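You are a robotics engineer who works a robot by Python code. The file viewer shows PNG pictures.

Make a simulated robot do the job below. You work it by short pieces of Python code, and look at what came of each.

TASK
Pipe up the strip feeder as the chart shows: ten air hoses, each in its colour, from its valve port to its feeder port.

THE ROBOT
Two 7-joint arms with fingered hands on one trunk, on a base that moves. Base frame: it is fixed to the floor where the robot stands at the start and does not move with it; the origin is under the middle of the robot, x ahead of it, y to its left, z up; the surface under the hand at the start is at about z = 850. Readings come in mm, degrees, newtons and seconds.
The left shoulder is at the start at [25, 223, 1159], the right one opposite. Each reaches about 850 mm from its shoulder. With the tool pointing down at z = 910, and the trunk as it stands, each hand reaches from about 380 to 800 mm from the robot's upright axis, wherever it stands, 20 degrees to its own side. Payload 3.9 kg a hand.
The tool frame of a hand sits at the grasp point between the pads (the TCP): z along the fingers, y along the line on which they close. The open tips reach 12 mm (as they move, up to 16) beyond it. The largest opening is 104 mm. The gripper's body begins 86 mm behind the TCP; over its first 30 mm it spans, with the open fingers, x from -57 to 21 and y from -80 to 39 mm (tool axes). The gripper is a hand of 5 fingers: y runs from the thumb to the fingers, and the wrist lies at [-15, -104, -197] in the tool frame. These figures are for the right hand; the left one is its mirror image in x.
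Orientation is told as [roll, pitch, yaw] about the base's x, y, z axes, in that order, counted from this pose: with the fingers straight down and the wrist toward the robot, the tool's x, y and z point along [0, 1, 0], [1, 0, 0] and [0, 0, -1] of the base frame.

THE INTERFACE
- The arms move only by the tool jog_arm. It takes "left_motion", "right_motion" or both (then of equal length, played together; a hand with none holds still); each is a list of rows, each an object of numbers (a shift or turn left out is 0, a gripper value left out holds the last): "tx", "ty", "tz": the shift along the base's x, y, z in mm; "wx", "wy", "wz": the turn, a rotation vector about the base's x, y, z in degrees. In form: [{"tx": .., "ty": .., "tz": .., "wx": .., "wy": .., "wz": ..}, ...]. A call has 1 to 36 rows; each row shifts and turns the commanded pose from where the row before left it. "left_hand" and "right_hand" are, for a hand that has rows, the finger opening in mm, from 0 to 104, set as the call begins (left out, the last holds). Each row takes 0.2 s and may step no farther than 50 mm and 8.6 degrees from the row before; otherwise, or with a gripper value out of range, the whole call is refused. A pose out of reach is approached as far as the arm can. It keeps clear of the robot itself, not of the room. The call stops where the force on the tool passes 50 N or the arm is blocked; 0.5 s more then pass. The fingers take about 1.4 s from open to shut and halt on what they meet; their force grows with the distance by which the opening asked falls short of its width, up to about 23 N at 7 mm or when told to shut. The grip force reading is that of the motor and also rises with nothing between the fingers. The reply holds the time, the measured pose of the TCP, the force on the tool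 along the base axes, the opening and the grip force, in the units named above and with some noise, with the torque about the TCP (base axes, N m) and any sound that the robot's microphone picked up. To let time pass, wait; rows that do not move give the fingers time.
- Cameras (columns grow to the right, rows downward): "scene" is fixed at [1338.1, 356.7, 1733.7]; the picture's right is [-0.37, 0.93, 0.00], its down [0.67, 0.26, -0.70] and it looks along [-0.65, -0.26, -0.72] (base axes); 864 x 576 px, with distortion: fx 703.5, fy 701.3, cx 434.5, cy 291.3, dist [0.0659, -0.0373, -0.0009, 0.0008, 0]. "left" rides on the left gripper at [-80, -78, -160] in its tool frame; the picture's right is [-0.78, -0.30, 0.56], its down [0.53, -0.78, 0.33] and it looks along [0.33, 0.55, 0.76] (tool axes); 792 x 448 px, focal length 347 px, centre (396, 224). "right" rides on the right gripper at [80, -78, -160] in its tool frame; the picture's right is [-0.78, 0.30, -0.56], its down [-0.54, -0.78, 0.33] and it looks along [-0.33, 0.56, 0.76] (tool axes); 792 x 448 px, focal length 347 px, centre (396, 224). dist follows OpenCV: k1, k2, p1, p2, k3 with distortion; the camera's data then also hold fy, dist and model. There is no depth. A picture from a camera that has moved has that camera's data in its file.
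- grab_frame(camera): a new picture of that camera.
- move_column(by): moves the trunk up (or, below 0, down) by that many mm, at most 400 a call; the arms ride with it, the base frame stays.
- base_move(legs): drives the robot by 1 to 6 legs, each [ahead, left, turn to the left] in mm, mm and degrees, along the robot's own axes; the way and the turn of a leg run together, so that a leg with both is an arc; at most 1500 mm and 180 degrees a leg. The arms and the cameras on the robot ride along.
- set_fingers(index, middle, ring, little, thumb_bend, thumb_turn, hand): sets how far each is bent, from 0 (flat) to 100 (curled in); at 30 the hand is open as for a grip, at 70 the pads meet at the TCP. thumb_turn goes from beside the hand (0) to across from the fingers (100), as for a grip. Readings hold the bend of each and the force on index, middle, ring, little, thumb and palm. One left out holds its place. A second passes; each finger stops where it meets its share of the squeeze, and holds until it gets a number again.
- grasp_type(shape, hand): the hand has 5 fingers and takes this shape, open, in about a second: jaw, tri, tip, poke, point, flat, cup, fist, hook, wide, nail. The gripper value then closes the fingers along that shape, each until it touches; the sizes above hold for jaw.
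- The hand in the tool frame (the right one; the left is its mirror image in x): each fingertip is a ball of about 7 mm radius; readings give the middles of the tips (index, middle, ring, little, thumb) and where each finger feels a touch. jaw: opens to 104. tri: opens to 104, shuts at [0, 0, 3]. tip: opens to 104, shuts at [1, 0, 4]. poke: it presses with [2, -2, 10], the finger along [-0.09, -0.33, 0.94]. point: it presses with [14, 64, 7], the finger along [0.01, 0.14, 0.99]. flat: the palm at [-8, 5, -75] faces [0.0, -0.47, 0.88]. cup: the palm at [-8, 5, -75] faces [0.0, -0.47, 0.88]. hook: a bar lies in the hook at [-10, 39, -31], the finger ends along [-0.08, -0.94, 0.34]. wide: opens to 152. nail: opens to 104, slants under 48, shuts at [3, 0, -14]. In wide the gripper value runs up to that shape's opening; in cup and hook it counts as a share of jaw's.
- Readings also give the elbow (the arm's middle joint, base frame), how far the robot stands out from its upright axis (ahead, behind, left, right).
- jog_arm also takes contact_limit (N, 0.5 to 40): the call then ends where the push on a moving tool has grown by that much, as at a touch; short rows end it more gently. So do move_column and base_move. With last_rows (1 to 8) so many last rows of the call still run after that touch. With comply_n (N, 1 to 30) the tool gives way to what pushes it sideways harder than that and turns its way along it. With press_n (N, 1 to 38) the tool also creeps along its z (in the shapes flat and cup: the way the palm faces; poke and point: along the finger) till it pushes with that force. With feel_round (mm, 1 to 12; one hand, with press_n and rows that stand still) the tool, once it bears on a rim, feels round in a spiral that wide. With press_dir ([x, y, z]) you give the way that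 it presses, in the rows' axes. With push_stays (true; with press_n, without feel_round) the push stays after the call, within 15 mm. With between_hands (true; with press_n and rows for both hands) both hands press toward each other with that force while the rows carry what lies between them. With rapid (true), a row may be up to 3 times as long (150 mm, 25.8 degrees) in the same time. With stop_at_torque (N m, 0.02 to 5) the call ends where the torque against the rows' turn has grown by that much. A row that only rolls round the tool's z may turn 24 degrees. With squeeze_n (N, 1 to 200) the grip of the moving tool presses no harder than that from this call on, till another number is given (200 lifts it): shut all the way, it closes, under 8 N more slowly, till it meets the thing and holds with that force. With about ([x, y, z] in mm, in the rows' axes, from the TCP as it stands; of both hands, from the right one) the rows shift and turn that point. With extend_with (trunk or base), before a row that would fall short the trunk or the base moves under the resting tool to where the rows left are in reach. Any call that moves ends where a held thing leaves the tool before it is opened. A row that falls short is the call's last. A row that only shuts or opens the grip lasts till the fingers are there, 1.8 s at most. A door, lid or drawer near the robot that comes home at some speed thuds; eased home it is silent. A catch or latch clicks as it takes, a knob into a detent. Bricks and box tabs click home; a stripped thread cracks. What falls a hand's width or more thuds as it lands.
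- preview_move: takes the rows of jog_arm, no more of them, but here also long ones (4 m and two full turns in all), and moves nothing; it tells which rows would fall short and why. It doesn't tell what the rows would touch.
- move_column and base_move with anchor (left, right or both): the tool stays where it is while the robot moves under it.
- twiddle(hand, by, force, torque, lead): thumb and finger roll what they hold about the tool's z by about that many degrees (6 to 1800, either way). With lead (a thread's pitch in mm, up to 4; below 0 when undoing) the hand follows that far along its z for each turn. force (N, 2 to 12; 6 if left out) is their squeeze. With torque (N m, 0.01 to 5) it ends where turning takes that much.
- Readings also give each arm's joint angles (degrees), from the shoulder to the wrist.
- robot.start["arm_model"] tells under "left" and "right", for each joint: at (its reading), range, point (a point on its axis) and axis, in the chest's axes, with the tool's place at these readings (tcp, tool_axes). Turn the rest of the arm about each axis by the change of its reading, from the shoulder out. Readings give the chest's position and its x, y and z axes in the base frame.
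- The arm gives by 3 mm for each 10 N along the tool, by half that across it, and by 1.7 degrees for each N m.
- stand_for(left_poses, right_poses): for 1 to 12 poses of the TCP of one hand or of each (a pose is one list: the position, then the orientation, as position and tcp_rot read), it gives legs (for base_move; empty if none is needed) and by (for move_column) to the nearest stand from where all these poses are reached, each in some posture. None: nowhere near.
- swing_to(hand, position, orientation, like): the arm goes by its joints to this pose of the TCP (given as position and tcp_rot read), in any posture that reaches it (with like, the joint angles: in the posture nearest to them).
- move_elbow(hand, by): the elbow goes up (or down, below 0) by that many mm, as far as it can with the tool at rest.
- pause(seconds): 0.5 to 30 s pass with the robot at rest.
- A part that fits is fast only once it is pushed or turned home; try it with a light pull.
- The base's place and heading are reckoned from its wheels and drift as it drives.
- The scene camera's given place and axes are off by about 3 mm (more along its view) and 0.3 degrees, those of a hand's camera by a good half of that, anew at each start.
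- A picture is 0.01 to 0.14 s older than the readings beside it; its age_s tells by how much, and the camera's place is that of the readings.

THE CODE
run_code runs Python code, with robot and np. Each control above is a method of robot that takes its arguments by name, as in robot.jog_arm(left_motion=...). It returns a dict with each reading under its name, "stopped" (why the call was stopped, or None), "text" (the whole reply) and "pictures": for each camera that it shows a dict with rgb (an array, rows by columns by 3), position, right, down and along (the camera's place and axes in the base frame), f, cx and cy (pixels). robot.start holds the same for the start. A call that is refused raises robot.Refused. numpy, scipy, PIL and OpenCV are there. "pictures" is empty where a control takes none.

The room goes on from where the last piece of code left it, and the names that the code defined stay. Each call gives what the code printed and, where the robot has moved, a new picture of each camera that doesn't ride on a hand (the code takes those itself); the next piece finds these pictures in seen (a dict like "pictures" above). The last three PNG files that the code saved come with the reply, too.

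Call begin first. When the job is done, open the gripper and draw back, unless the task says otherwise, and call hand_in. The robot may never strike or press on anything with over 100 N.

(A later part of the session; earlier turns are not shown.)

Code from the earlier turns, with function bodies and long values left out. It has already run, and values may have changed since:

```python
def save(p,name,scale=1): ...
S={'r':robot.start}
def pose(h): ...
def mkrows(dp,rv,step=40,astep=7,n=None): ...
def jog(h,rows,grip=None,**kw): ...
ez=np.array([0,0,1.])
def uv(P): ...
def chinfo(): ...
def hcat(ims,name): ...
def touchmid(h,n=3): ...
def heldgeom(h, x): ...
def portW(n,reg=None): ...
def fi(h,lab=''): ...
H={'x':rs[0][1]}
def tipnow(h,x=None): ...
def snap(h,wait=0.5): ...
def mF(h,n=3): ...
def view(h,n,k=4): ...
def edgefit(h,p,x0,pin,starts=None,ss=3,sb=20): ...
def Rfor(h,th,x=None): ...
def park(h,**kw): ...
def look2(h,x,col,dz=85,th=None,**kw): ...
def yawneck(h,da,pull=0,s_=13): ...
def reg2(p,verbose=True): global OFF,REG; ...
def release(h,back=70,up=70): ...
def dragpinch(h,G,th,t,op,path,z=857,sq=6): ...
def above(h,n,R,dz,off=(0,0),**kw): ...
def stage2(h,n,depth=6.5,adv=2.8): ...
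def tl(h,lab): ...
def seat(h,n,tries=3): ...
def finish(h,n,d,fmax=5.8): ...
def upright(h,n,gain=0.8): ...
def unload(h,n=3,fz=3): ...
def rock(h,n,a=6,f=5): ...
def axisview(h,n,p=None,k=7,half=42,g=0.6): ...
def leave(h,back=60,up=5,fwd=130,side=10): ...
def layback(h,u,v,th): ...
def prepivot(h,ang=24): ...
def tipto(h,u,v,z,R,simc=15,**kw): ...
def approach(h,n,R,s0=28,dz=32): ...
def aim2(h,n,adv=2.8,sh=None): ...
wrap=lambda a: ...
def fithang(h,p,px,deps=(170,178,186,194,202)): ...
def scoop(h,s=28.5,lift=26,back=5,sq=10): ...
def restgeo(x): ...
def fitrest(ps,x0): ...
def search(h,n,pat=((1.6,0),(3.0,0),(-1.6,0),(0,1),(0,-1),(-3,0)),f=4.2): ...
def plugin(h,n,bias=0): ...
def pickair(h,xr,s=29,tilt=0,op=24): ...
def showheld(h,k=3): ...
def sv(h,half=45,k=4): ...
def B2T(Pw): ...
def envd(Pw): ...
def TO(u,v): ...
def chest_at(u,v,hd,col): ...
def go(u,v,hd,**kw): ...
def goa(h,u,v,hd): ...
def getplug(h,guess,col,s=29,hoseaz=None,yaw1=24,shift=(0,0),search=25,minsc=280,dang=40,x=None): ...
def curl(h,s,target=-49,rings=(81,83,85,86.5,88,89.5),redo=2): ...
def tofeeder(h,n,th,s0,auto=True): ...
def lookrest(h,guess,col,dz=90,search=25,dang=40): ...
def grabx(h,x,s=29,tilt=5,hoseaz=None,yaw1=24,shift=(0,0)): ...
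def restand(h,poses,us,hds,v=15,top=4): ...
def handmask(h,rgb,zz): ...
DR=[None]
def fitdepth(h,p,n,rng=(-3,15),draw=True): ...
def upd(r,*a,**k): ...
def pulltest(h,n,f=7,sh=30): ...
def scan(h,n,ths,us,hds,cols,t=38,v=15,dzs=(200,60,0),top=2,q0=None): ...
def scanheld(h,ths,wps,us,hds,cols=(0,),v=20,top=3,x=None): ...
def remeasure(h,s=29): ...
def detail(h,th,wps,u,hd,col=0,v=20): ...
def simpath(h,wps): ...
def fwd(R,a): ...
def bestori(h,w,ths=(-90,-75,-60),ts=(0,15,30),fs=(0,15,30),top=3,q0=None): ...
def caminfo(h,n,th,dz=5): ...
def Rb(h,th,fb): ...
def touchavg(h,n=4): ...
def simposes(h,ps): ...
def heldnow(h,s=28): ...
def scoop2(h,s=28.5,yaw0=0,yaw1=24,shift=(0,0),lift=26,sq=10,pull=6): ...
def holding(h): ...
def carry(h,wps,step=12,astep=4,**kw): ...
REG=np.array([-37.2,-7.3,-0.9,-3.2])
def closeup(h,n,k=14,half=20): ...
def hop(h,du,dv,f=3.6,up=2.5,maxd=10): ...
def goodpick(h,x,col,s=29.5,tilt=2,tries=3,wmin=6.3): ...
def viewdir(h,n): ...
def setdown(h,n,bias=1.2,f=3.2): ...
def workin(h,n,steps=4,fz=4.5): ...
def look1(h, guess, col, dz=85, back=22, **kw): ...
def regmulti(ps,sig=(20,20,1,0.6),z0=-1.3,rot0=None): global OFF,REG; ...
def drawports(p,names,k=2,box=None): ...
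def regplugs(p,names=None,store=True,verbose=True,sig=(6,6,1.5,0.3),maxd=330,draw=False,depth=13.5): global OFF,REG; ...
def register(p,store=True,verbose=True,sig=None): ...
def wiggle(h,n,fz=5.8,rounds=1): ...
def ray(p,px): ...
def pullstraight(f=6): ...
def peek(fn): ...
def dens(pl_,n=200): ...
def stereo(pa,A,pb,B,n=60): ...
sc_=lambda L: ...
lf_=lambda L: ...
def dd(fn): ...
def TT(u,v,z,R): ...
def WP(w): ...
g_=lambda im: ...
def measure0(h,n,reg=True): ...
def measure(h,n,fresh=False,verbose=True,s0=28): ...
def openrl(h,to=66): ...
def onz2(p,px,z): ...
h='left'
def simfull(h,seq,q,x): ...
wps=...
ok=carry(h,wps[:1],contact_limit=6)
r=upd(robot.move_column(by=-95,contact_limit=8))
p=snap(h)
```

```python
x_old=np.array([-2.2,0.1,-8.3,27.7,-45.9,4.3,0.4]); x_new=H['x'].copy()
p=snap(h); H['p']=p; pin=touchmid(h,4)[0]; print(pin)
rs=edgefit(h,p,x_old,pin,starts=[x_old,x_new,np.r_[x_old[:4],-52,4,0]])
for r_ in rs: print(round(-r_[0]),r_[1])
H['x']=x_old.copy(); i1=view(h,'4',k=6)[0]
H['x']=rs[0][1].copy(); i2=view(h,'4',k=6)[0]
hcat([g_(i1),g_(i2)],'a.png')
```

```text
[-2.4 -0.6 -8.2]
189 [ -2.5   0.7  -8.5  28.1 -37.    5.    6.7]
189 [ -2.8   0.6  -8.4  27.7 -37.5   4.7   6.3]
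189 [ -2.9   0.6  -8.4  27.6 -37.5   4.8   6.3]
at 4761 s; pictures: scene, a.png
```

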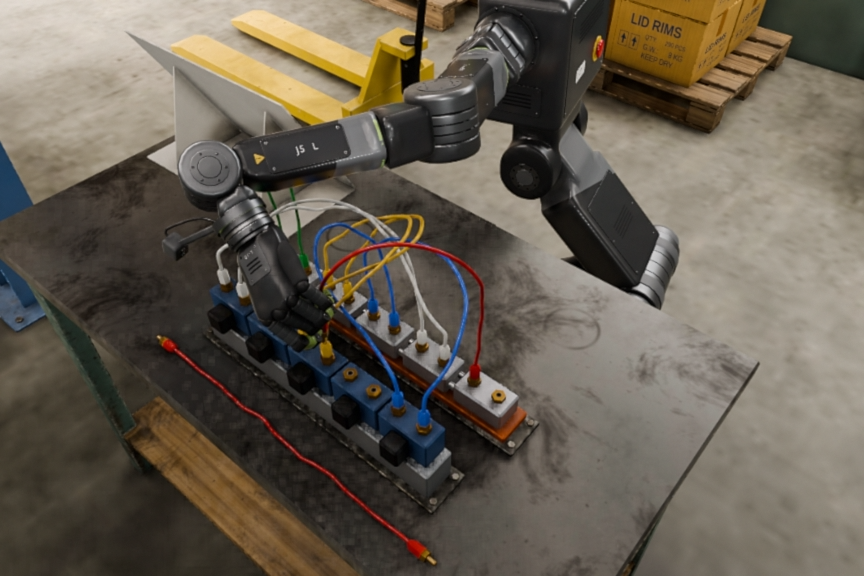

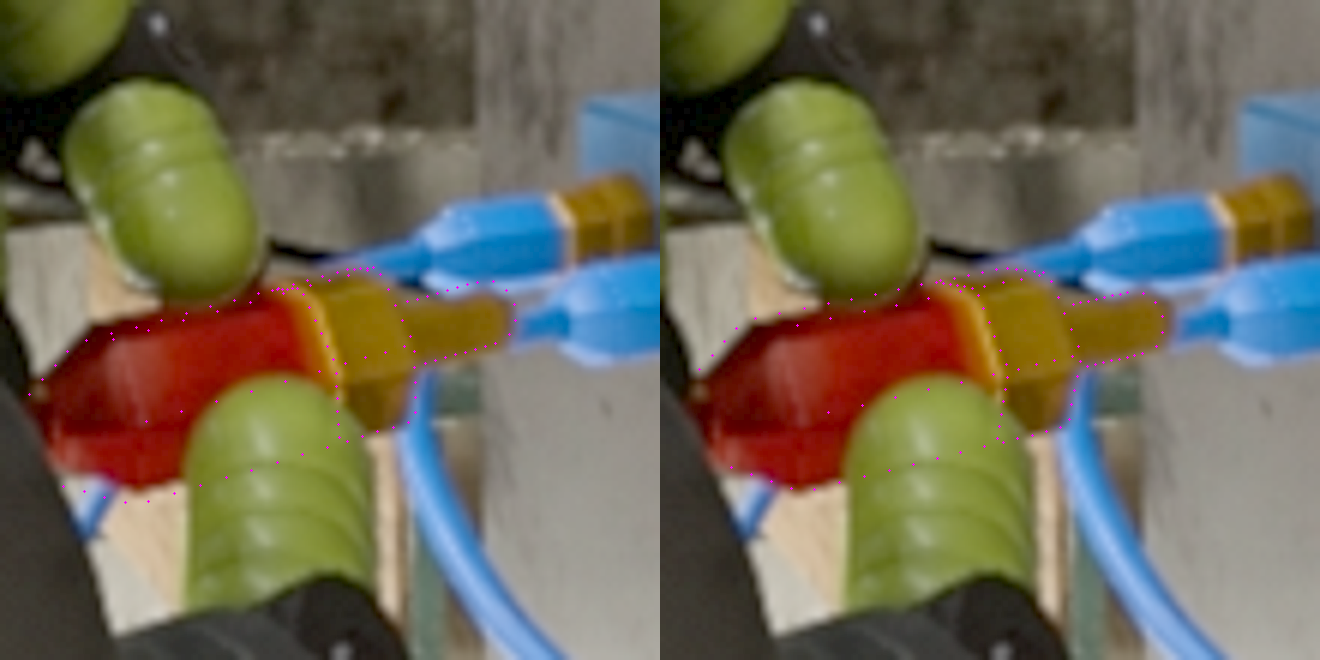

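```python
r=upd(robot.move_elbow(hand=h,by=70)); print(r['stopped'],r['left_joint angles'],B2T(np.array(r['left_elbow'])),holding(h))
Rv=Rfor(h,143)
wps=[TT(298,810,1012,Rv),TT(297,797,1000,Rv)]
simpath(h,wps+[TT(295.6,781,975,Rv)])
ok=carry(h,wps[:1],step=8,contact_limit=7); print(ok,S['r']['left_joint angles'],S['r']['left_force'])
p=snap(h); save(p,'b.png'); print(B2T(p['position']))
```

```text
None [15.5, 120.2, -59.1, 56.3, 88.2, -91.0, 54.3] [ 202.5  522.1 1297.8] True
[ 255.  803. 1012.] sim err 0 marg 21 (117, 'palm', 'valves') [ 12. 111. -58.  40.  97. -94.  53.]
[ 255.  790. 1000.] sim err 0 marg 22 (105, 'palm', 'valves') [ 14. 114. -64.  48. 100. -91.  58.]
[254. 774. 975.] sim err 0 marg 26 (80, 'palm', 'valves') [ 16. 116. -69.  56. 103. -88.  63.]
[ 255.  803. 1012.] ff 8.5 8.3 gap 24.2 (116, 'palm', 'valves')
True [16.9, 110.4, -58.7, 40.7, 92.6, -95.8, 53.6] [-0.3, 0.4, -0.3]
[ 155.1  898.9 1119.7]
at 4769 s; pictures: scene, b.png
```

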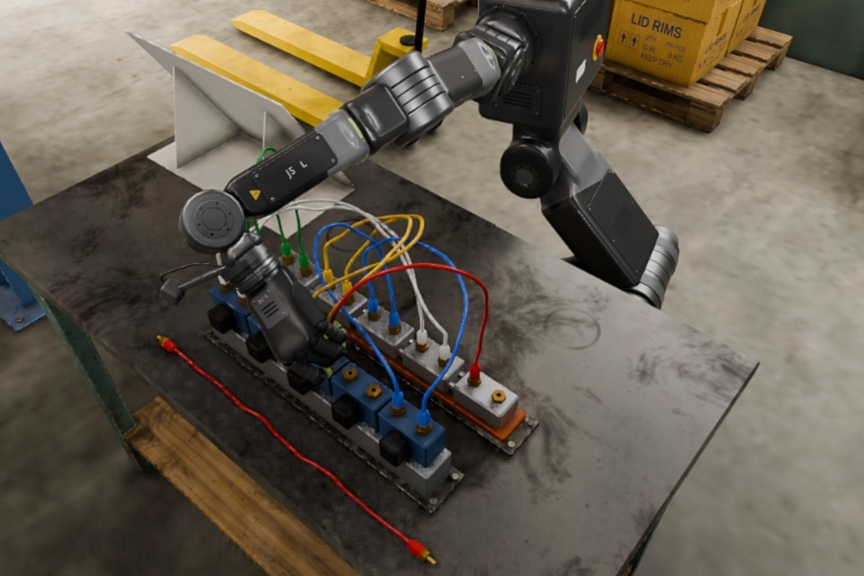

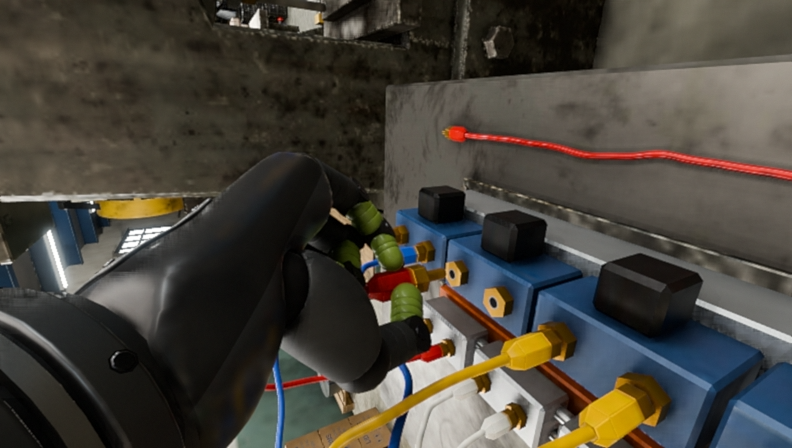

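```python
print(register(p))
Rv=Rfor(h,136)
above(h,'4',Rv,26,(0,12),step=6,check=False,contact_limit=6); print(S['r']['stopped'],S['r']['left_force'])
above(h,'4',Rv,15,(0,0),step=6,check=False,contact_limit=6); print(S['r']['stopped'],S['r']['left_force'],S['r']['left_joint angles'])
e=measure(h,'4',True,s0=27.5)
hcat([g_(i) for i in view(h,'4',k=6)],'a.png'); save(H['p'],'b.png')
```

```text
regplugs [-34.4 -12.   -1.4  -3.5] {'2': 157, '5': 222, '6': 229, 'D': 153} {'3': [0.3, -0.1], '4': [-0.1, -0.1]}
[-34.4 -12.   -1.4  -3.5]
None [0.7, 0.2, 0.1]
None [0.6, -0.2, 0.8] [25.9, 119.1, -70.9, 63.7, 93.7, -87.0, 61.7]
regplugs [-34.6 -12.8  -2.9  -3.6] {'1': 98, '2': 83, '5': 221, '6': 215, 'C': 134, 'D': 169} {'3': [0.0, -0.3], '4': [-0.2, 0.1]}
pin [-2.4 -0.4 -8.1] held [ -2.4   0.4  -8.3  28.  -38.8   4.7   5.3] score 195 tip-port [ 1.1 -0.8 15.6] lean [-1.6  0.7]
at 4778 s; pictures: scene, a.png, b.png
```

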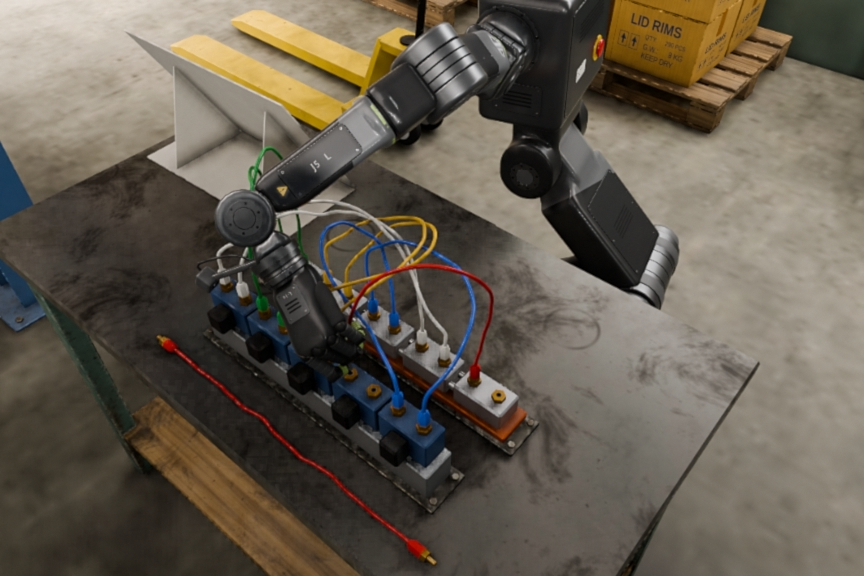

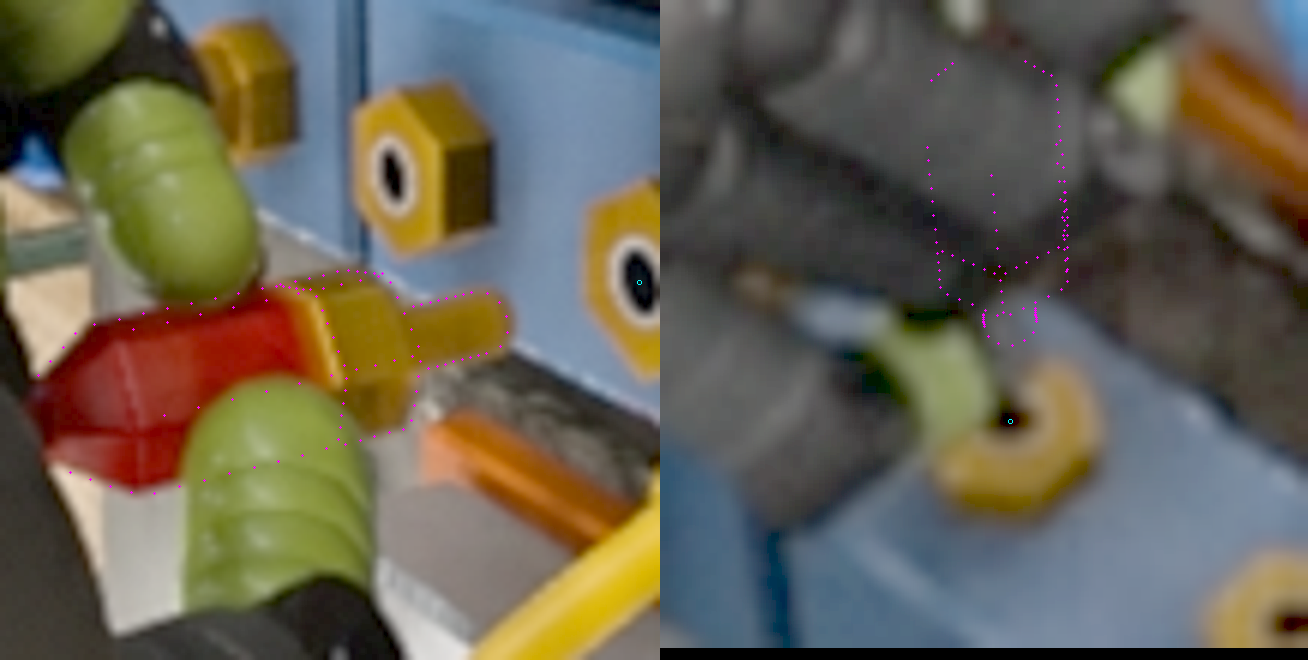

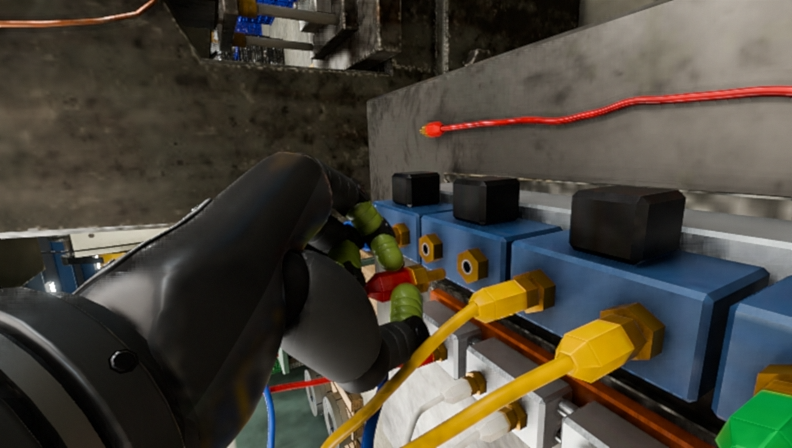

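```python
d=setdown(h,'4',bias=2.3); print(d)
```

```text
regplugs [-34.6 -13.   -2.1  -3.8] {'1': 95, '2': 83, '5': 220, '6': 214, 'C': 139, 'D': 154} {'3': [0.2, -0.4], '4': [-0.1, 0.1]}
pin [-2.4 -0.4 -8.1] held [ -2.4   0.6  -8.4  28.  -39.4   4.1   1.1] score 193 tip-port [2.2 0.1 7. ] lean [-0.8  0.4]
regplugs [-35.5 -11.8  -1.7  -3.7] {'1': 79, '2': 92, '5': 219, '6': 213, 'C': 157, 'D': 139} {'3': [0.3, -0.3], '4': [0.0, 0.2]}
pin [-2.4 -0.4 -8.1] held [ -2.4   0.4  -8.2  27.7 -36.    6.1   7.8] score 181 tip-port [ 3.6 -2.1  4.8] lean [ 3.4 -1.4]
went down 12.0 from 4.8 [1.3 1.2 3.7]
regplugs [-35.4 -12.3  -2.8  -3.6] {'1': 70, '2': 94, '5': 223, '6': 218, 'C': 160} {}
4 depth 2.2 lean -0.4 score 151
 [75.0, 100.0, 83.0, 83.0, 50.0, 100.0] idx [ -3.7   9.4 -14.3] mid [  8.1  -1.9 -58.9] th [ -3.7 -13.5 -11.6] ff [10.6, 0.0, 0.0, 0.0, 8.1, 0.0] [[-2.1, 6.7, -9.8], None, None, None, [-1.8, -8.1, -9.3]] None
2.1788060727037433
at 4802 s; pictures: scene, a.png
```

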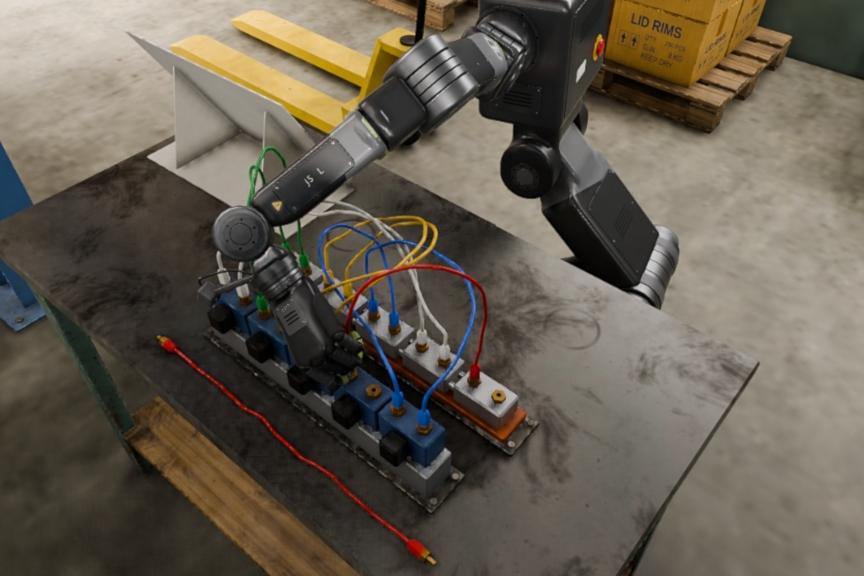

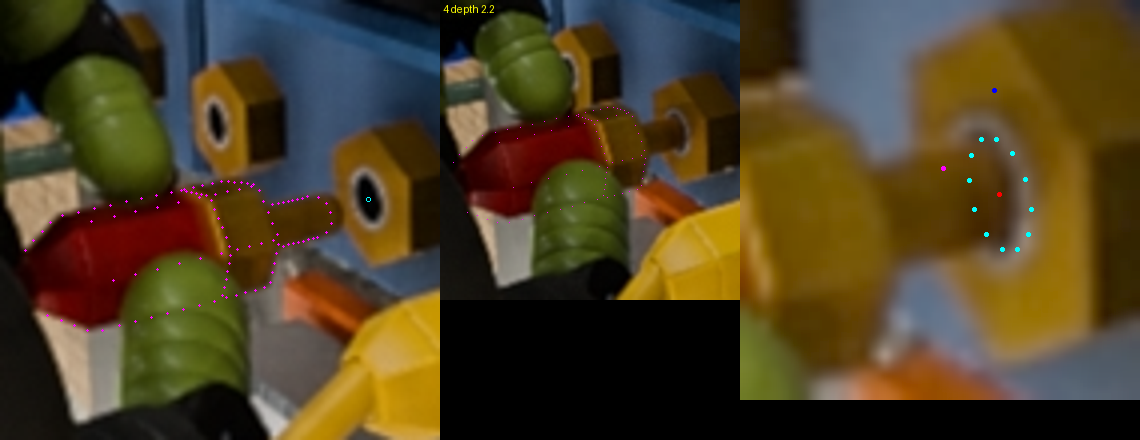

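```python
d=wiggle(h,'4',fz=6.2); print(d); fi(h)
```

```text
[ 0.2 -0.7  5.4] 10.1 8.5
   [-0.5 -0.8  6.6] 10.0 9.1
   [ 0.6 -1.3  5. ] 10.9 8.4
   [-0.2 -2.   5.4] 10.8 8.4
   [ 0.  -0.1  6.2] 10.2 9.0
   [-1.1 -1.7  6.5] 10.8 9.1
regplugs [-34.9 -11.9  -3.3  -3.3] {'1': 87, '2': 79, '5': 210, '6': 220, 'C': 140} {}
4 depth 2.9 lean 3.2 score 144
2.8580714155239892
 [75.0, 100.0, 83.0, 83.0, 50.0, 100.0] idx [ -5.1   9.4 -14.2] mid [  8.1  -1.9 -58.9] th [ -1.7 -13.2 -12.9] ff [10.7, 0.1, 0.0, 0.1, 9.1, 0.0] [[-0.9, 6.3, -9.1], None, None, None, [-1.0, -7.9, -9.2]] None
at 4814 s; pictures: scene, b.png
```

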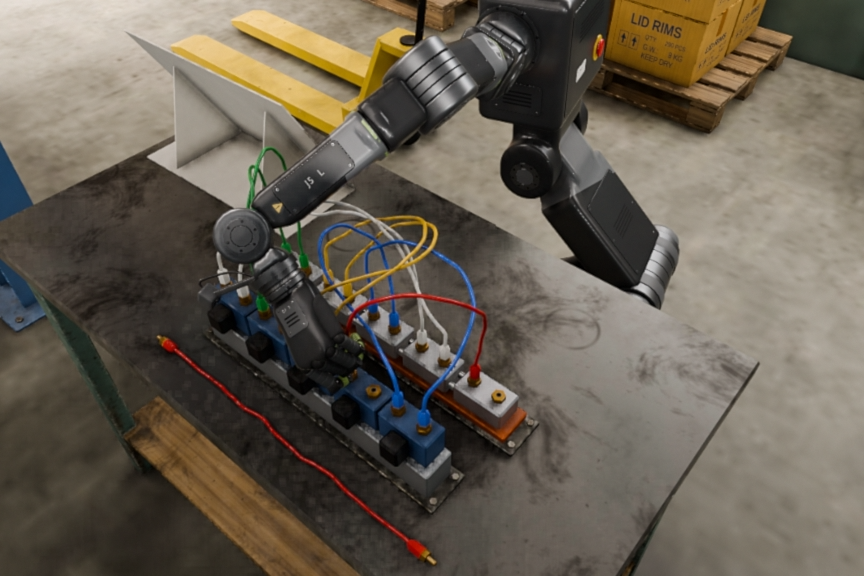

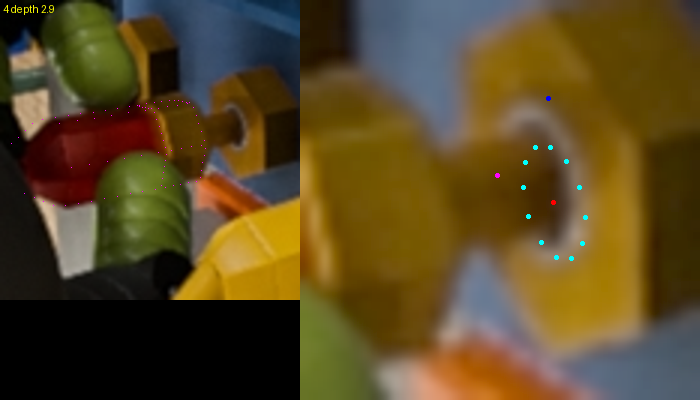

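```python
print(type(REG)); REG[:]=[-35.3,-12.0,-1.7,-3.7]
p=snap(h); H['p']=p; pin=touchmid(h,4)[0]; print(pin)
rs=edgefit(h,p,H['x'],pin,starts=[np.r_[pin,27.5,t_,b_,3] for t_ in (-30,-40,-50) for b_ in (0,8)])
for r_ in rs[:4]: print(round(-r_[0]),r_[1])
xs=H['x'].copy(); H['x']=rs[0][1].copy()
P,R=p['tool']; tip,a,_=heldgeom(h,H['x']); print('tip-port',uv(P+R@tip-portW('4')),'lean',np.degrees(uv(R@a)[:2]))
print('F',uv(mF(h,4)-H['F0']), 'viewdir',uv(viewdir(h,'4')))
hcat([g_(view(h,'4',k=6)[0]),closeup(h,'4',k=14,half=23)[0]],'a.png'); dd(upright); dd(rock); dd(unload)
```

```text
<class 'numpy.ndarray'>
[-1.5 -1.  -9. ]
163 [ -1.5   0.1  -9.4  27.4 -28.8   8.2  14.8]
163 [ -1.4   0.1  -9.4  27.5 -28.8   8.2  14.8]
163 [ -1.4   0.1  -9.4  27.5 -28.8   8.2  14.8]
163 [ -1.6   0.1  -9.3  27.2 -28.8   8.1  14.8]
tip-port [ 6.6 -1.2 -4.9] lean [ 9.9 -4.6]
F [-0.2  1.6  6.1] viewdir [ 0.9 -0.4  0. ]
upright 
measure h, n True ('verbose',) CALL_KW3 UNPACK_SEQUENCE3 =_=e, au =sc H 'p' [] 'tool' [] UNPACK_SEQUENCE2 =_=P, R H 'x' [] 3 [] =s 
W au 0 [] au 1 [] 0 CALL3 np .radians|self 1 CALL1 * s 3 - * gain * =d print 'shift' uv d CALL1 CALL2 
jog h mkrows d bLIST0 (0, 0, 1.0) LIST_EXTEND1 + (0, 0, 0) 1 ('n',) CALL_KW3 bMAP0 bLIST1 3 * + CALL2 au RETURN_VALUE
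rock 
pose h CALL1 UNPACK_SEQUENCE2 =_=P, R portW n CALL1 bLIST0 (0, 0, 3) LIST_EXTEND1 - P - GET_ITER AND_CLEARc SWAP2 bLIST0 SWAP2 GET_ITER FOR_ITERto L2 =c float c CALL1 LIST_APPEND2 JUMP_BACKWARDto L1 END_FOR =ab =c P 2 [] =z0 bLIST0 =out 
R rayw h CALL1 @ =wv 0 wv 2 =SUBSCR wv np .linalg .norm|self wv CALL1 /= =wv np .cross|self ez wv CALL2 =l 
l 1 bTUPLE2 l -1 bTUPLE2 l -1 bTUPLE2 l 1 bTUPLE2 wv 0.7 bTUPLE2 wv -0.7 bTUPLE2 wv -0.7 bTUPLE2 wv 0.7 bTUPLE2 bTUPLE8 GET_ITER FOR_ITERto L7 UNPACK_SEQUENCE2 =_=ax, s 
pose h CALL1 UNPACK_SEQUENCE2 =_=P, R jog h mkrows (0, 0, 0) ax, a * s * 2 ('astep',) CALL_KW3 bMAP0 bLIST1 2 * + portW n CALL1 bLIST0 (0, 0, 3) LIST_EXTEND1 - P - GET_ITER AND_CLEARc SWAP2 bLIST0 SWAP2 GET_ITER FOR_ITERto L5 =c float c CALL1 LIST_APPEND2 JUMP_BACKWARDto L4 END_FOR SWAP2 =c f bLIST0 (0, 0, -1) LIST_EXTEND1 ('about', 'press_n', 'press_dir') CALL_KW5 =r 
snap h 0 CALL2 =p register p False ('verbose',) CALL_KW2 fitdepth h, p n CALL3 UNPACK_SEQUENCE2 =d =im print '   ' np .array|self r .get|self h '_mean force' + r, h '_force' + [] CALL2 CALL1 H 'F0' [] - CALL2 
d 5.8 COMPARE_OPbool(>) JIF_TRUEto L6 r 'stopped' [] TO_BOOL JIF_TRUEto L6 JUMP_BACKWARDto L3 
d im bTUPLE2 RETURN_VALUE 
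END_FOR 
CHECKd CHECKim bTUPLE2 RETURN_VALUE 
SWAP2 
SWAP2 =c RERAISE0 
SWAP2 
SWAP2 =c RERAISE0
unload 
range n CALL1 GET_ITER FOR_ITERto L3 =i 
mF h 3 CALL2 H 'F0' [] - =F 
np .linalg .norm|self F None 2 BINARY_SLICE CALL1 0.8 COMPARE_OPbool(<) JIF_FALSEto L2 F 2 [] fz 1.5 + COMPARE_OPbool(<) JIF_FALSEto L2 JUMP_FORWARDto L4 
jog h mkrows np .r_ np .clip|self F None 2 BINARY_SLICE 0.6 * -2 2 CALL3 np .clip|self F 2 [] fz - 0.4 * 0 2 CALL3 bTUPLE2 [] (0, 0, 0) 1 ('n',) CALL_KW3 bMAP0 bLIST1 2 * + CALL2 JUMP_BACKWARDto L1 
END_FOR 
print 'unloaded' CHECKF CALL2 RETURNNone
at 4823 s; pictures: scene, a.png
```

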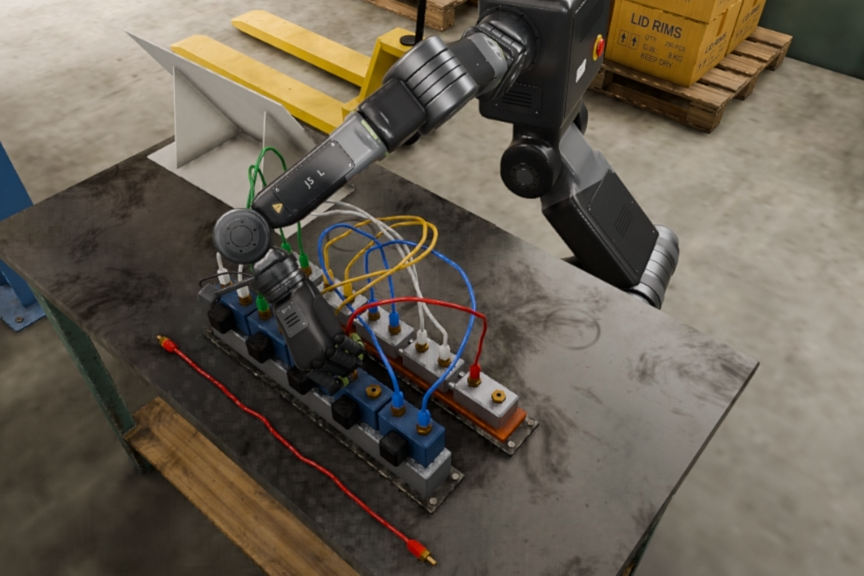

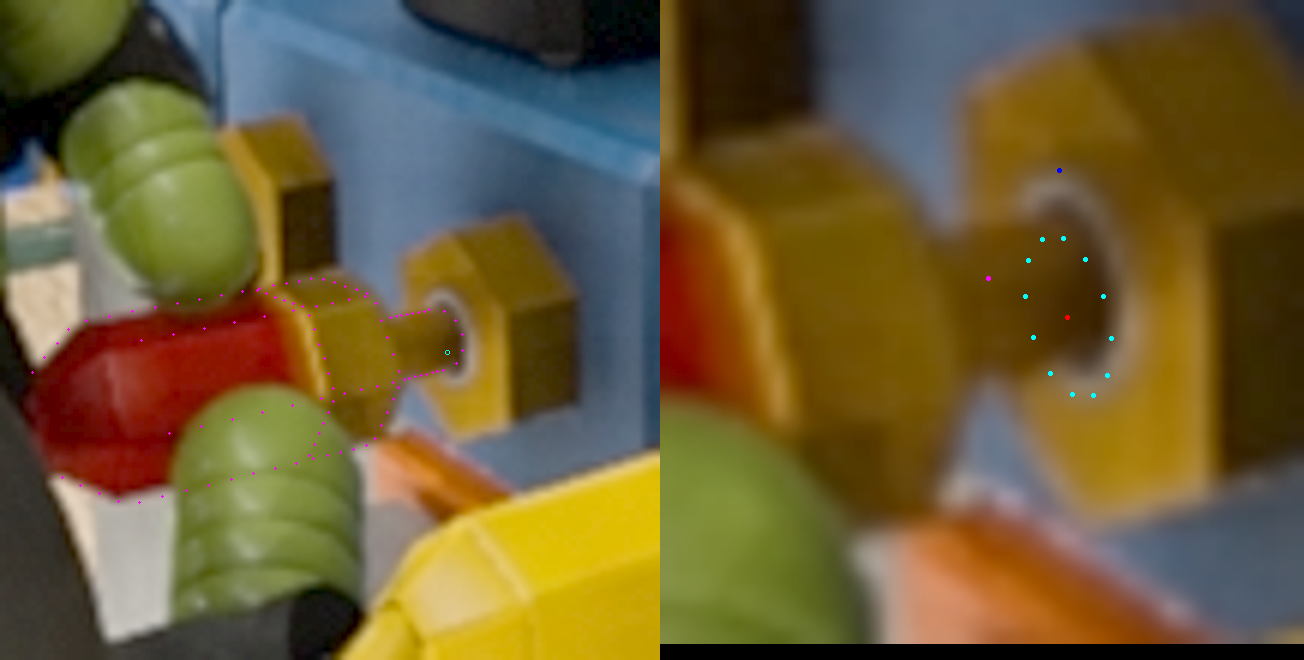

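```python
wh=viewdir(h,'4'); l_=np.cross(ez,wh)
def stepF(d,lab=''):
    r=jog(h,mkrows(d,(0,0,0),n=1)+[{}]*4); F=np.array(r[h+'_mean force'])-H['F0']
    print(lab,np.round([F@wh,F@l_,F[2]],1),r[h+'_finger forces'][0],r[h+'_finger forces'][4],'z %.1f'%r[h+'_position'][2]); return F
F=stepF(np.array([0,0,1.0])+wh*1.3-l_*0.6)
F=stepF(wh*1.3+l_*np.clip(F@l_*0.5,-0.7,0.7))
for i in range(3):
    F=stepF(np.array([0,0,np.clip((F[2]-6)*0.55,-1.3,0.3)])+l_*np.clip(F@l_*0.4,-0.5,0.5))
p=snap(h); H['p']=p
rs=edgefit(h,p,H['x'],pin,starts=[np.r_[pin,27.5,t_,4,3] for t_ in (-30,-40,-50)]); print(rs[0]); H['x']=rs[0][1].copy()
DR[0]=(1,9); d,im=fitdepth(h,p,'4'); DR[0]=None
hcat([g_(view(h,'4',k=6)[0]),closeup(h,'4',k=14,half=23)[0]],'a.png')
```

```text
[-1.8 -0.4  3.8] 9.6 9.1 z 986.0
 [-3.4  0.4  3.8] 8.8 9.9 z 985.0
 [-3.3  0.7  4. ] 8.9 9.8 z 985.0
 [-3.3 -0.8  5.6] 9.6 10.1 z 984.8
 [-3.  -0.6  7. ] 9.6 10.1 z 984.7
(np.float64(-156.41517699994506), array([ -1.4,  -0.2,  -9.2,  27.2, -28.6,   8.1,  13.1]))
4 depth 5.2 lean 1.3 score 144
at 4835 s; pictures: scene, a.png
```

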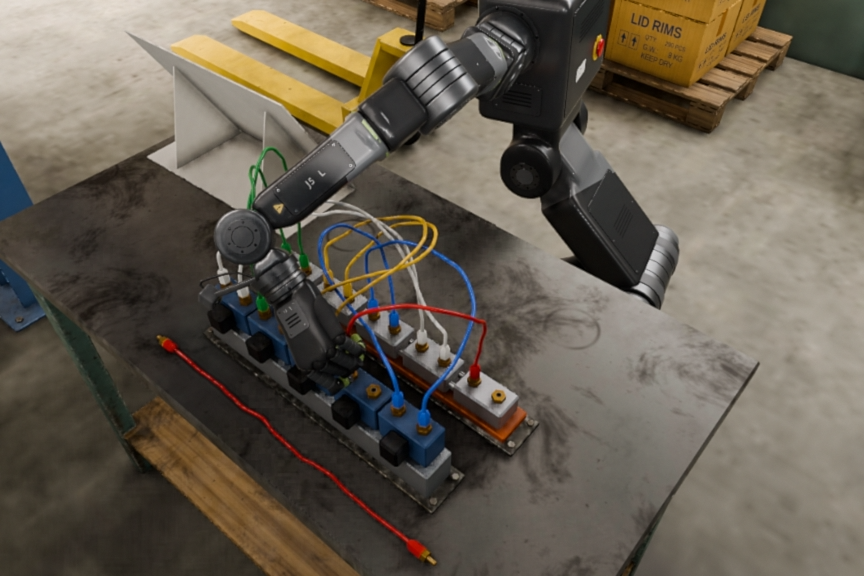

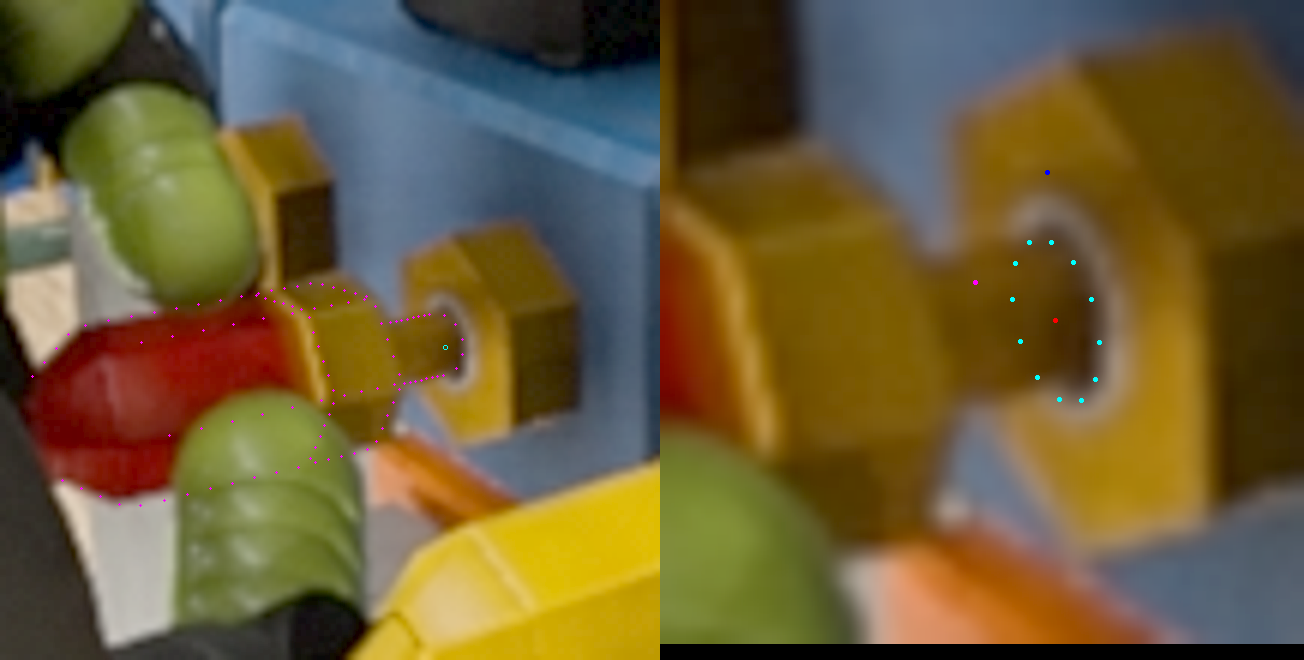

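```python
F=stepF(np.array([0,0,1.2]))
P,R=pose(h); ab=[float(c) for c in R@pin]
for k in range(2):
    r=jog(h,mkrows((0,0,0),l_*3.2,astep=1.6)+[{}]*4,about=ab); F=np.array(r[h+'_mean force'])-H['F0']; print(np.round([F@wh,F@l_,F[2]],1))
for i in range(4):
    F=stepF(np.array([0,0,np.clip((F[2]-6)*0.55,-1.3,0.3)])+l_*np.clip(F@l_*0.4,-0.5,0.5)+wh*np.clip(F@wh*0.4,-0.6,0.6))
p=snap(h); H['p']=p
rs=edgefit(h,p,H['x'],pin,starts=[np.r_[pin,27.5,t_,4,3] for t_ in (-30,-40,-50)]); print(rs[0]); H['x']=rs[0][1].copy()
DR[0]=(1,9); d,im=fitdepth(h,p,'4'); DR[0]=None
hcat([g_(view(h,'4',k=6)[0]),closeup(h,'4',k=14,half=23)[0]],'a.png')
```

```text
[-2.6 -0.3  5.6] 9.6 10.0 z 984.7
[-3.2 -0.5  3.6]
[-2.6  0.   3.9]
 [-2.3 -0.1  4.9] 11.0 10.9 z 984.0
 [-1.5 -1.   6.4] 11.5 10.3 z 983.8
 [-0.8  0.1  4.7] 10.8 10.4 z 983.7
 [-1.   0.2  6.4] 10.6 10.3 z 983.5
(np.float64(-155.31143291924653), array([ -1.6,  -0.3,  -9.2,  27. , -28. ,   5.6,  13.9]))
4 depth 5.2 lean 1.9 score 155
at 4850 s; pictures: scene, a.png
```

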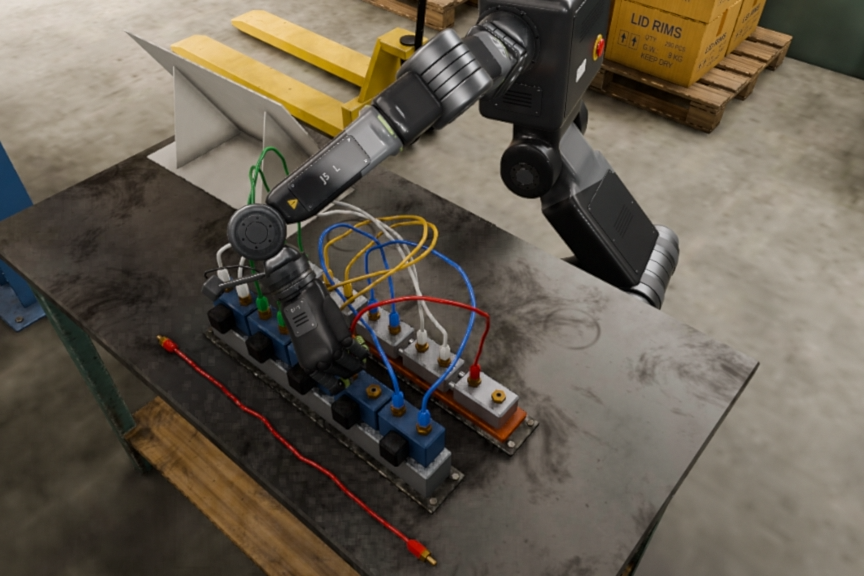

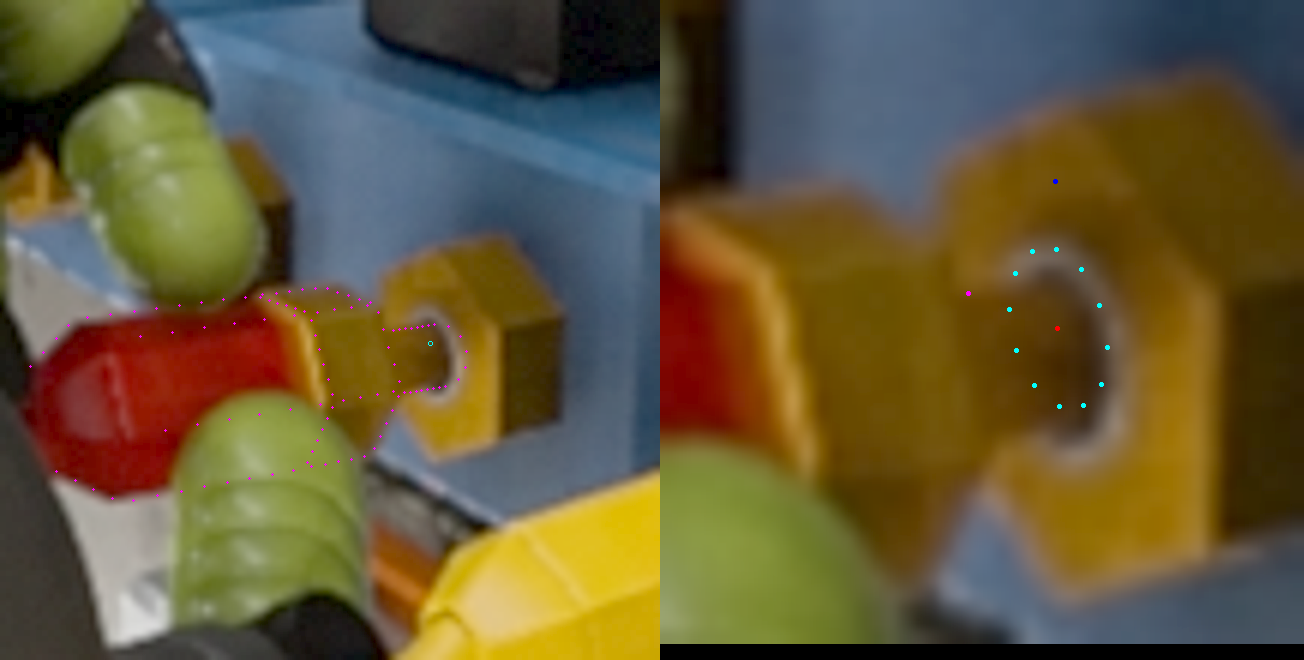

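```python
F=stepF(np.array([0,0,0.6]))
P,R=pose(h); ab=[float(c) for c in portW('4')+np.array([0,0,6])-P]
r=jog(h,mkrows((0,0,0),l_*3.0,astep=1.5)+[{}]*4,about=ab); F=np.array(r[h+'_mean force'])-H['F0']; print(np.round([F@wh,F@l_,F[2]],1))
for i in range(2):
    F=stepF(np.array([0,0,np.clip((F[2]-6.3)*0.55,-1.3,0.3)])+l_*np.clip(F@l_*0.4,-0.5,0.5)+wh*np.clip(F@wh*0.4,-0.6,0.6))
_register3=register
FREEZE=[False]
def register(p,store=True,verbose=True,sig=None):
    if FREEZE[0]: return REG
    return _register3(p,store,verbose,sig)
FREEZE[0]=True
d=wiggle(h,'4',fz=6.8); print(d); fi(h)
```

```text
[-0.7  0.8  5. ] 10.3 10.2 z 983.3
[-1.6  0.1  5.3]
 [-1.   0.2  5.3] 10.5 10.6 z 983.0
 [-1.   0.2  6.8] 9.9 10.4 z 982.6
   [-0.9 -1.2  5. ] 11.0 9.5
   [-1.9 -1.5  6.7] 11.3 10.0
   [ 0.  -0.9  6.8] 11.6 9.5
   [ 0.2 -1.4  5.3] 11.3 9.0
   [ 0.2 -0.3  6.6] 10.0 9.8
   [-0.5 -0.2  6.7] 9.9 9.7
4 depth 6.8 lean 1.5 score 157
6.824706663331163
 [75.0, 100.0, 83.0, 83.0, 50.0, 100.0] idx [ -4.1  10.1 -15.3] mid [  8.1  -1.9 -58.9] th [ -1.9 -14.1 -12.3] ff [9.7, 0.0, 0.1, 0.0, 9.6, 0.0] [[-2.9, 5.9, -10.0], None, None, None, [-0.6, -9.0, -10.0]] None
at 4867 s; pictures: scene, b.png
```

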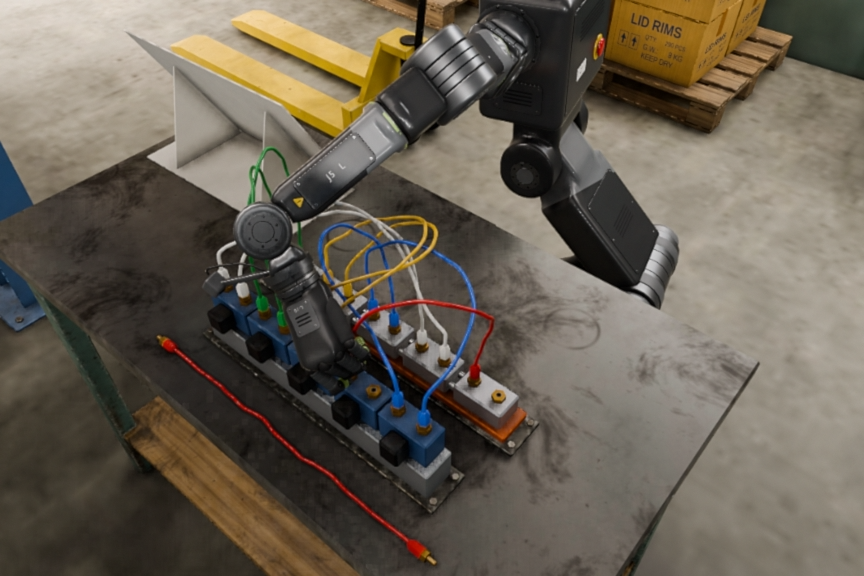

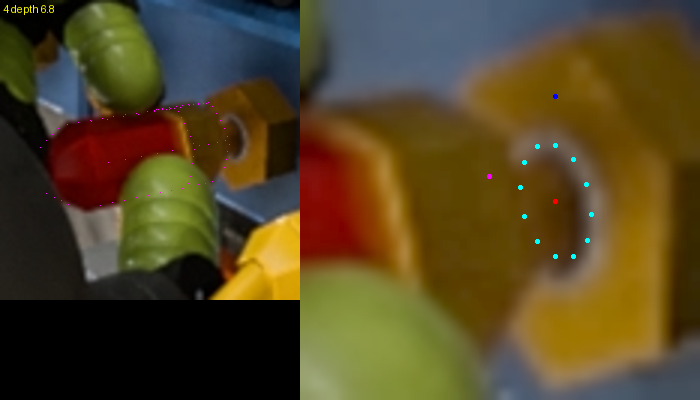

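```python
openrl(h,72)
p=snap(h); DR[0]=(1,10); d,im=fitdepth(h,p,'4')
if d>5.8:
    d2,im=stage2(h,'4',6.8); hcat([g_(im),closeup(h,'4',k=10,half=23)[0]],'a.png'); save(snap(h),'b.png')
```

```text
[75.0, 100.0, 74.0, 76.0, 50.0, 100.0] [9.4, 0.0, 0.0, 0.0, 9.6, 0.0] [0.5, -0.2, 7.4] [[25.8, -1.2, -6.9], [37.1, -0.6, -19.3]]
4 depth 7.1 lean 1.7 score 152
4 depth 5.0 lean -3.0 score 199
pinch error [ 0.2 -0.3 -2.9]
at 4887 s; pictures: scene, a.png, b.png
```

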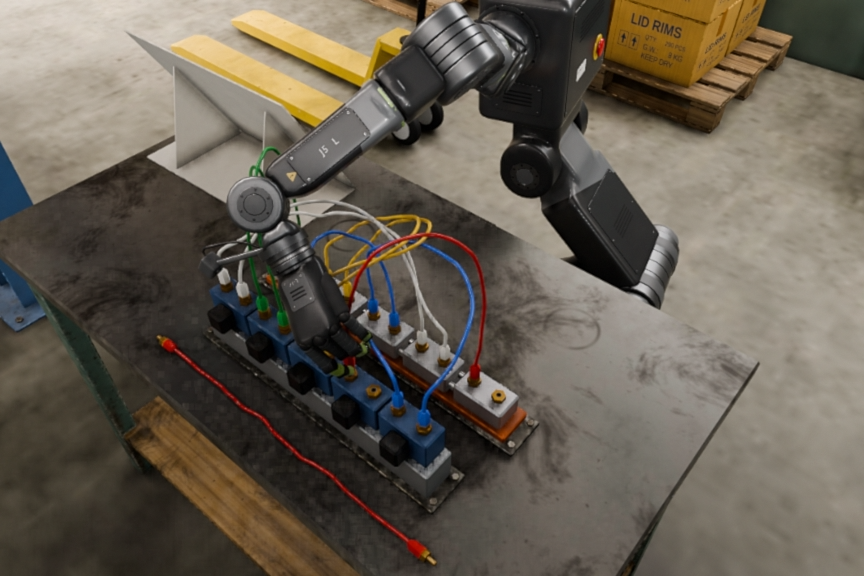

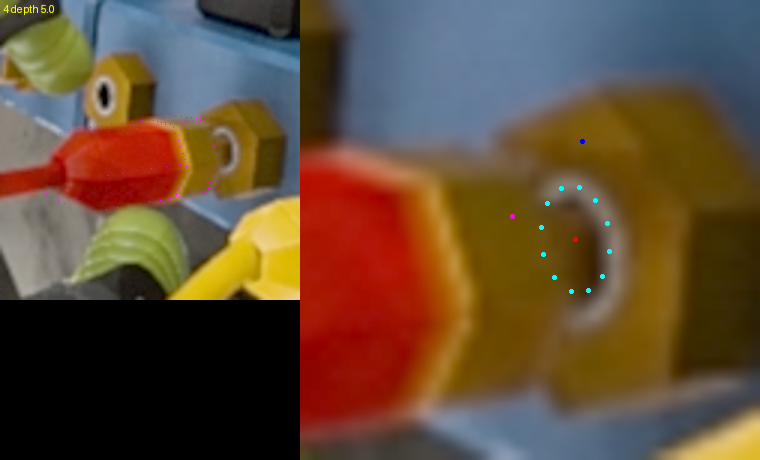

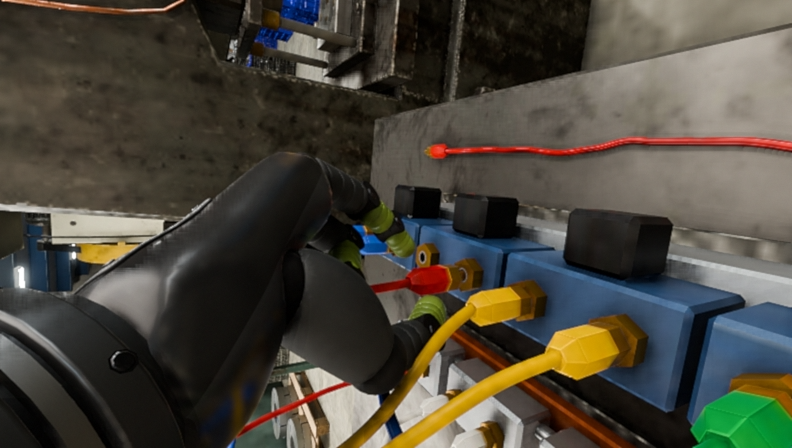

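```python
FREEZE[0]=False
DR[0]=(3,15)
d,im=aim2(h,'4'); print(REG)
ok,d,im=seat(h,'4'); print(ok,d)
hcat([g_(im),closeup(h,'4',k=10,half=23)[0]],'a.png'); save(snap(h),'b.png')
```

```text
4 depth 6.0 lean -1.8 score 199
pinch error [ 0.  -0.2 -0.1]
[-36.4 -12.6  -0.8  -3.6]
closed 16.9 [10.5, 0.1, 0.0, 0.0, 10.8, 0.0]
   [sound] ['heard: snap']
['heard: snap']
push 10/2 13/2 11/2 dz -7.8 True
4 depth 13.1 lean -0.5 score 214
True 13.082054584439518
at 4906 s; pictures: scene, a.png, b.png
```

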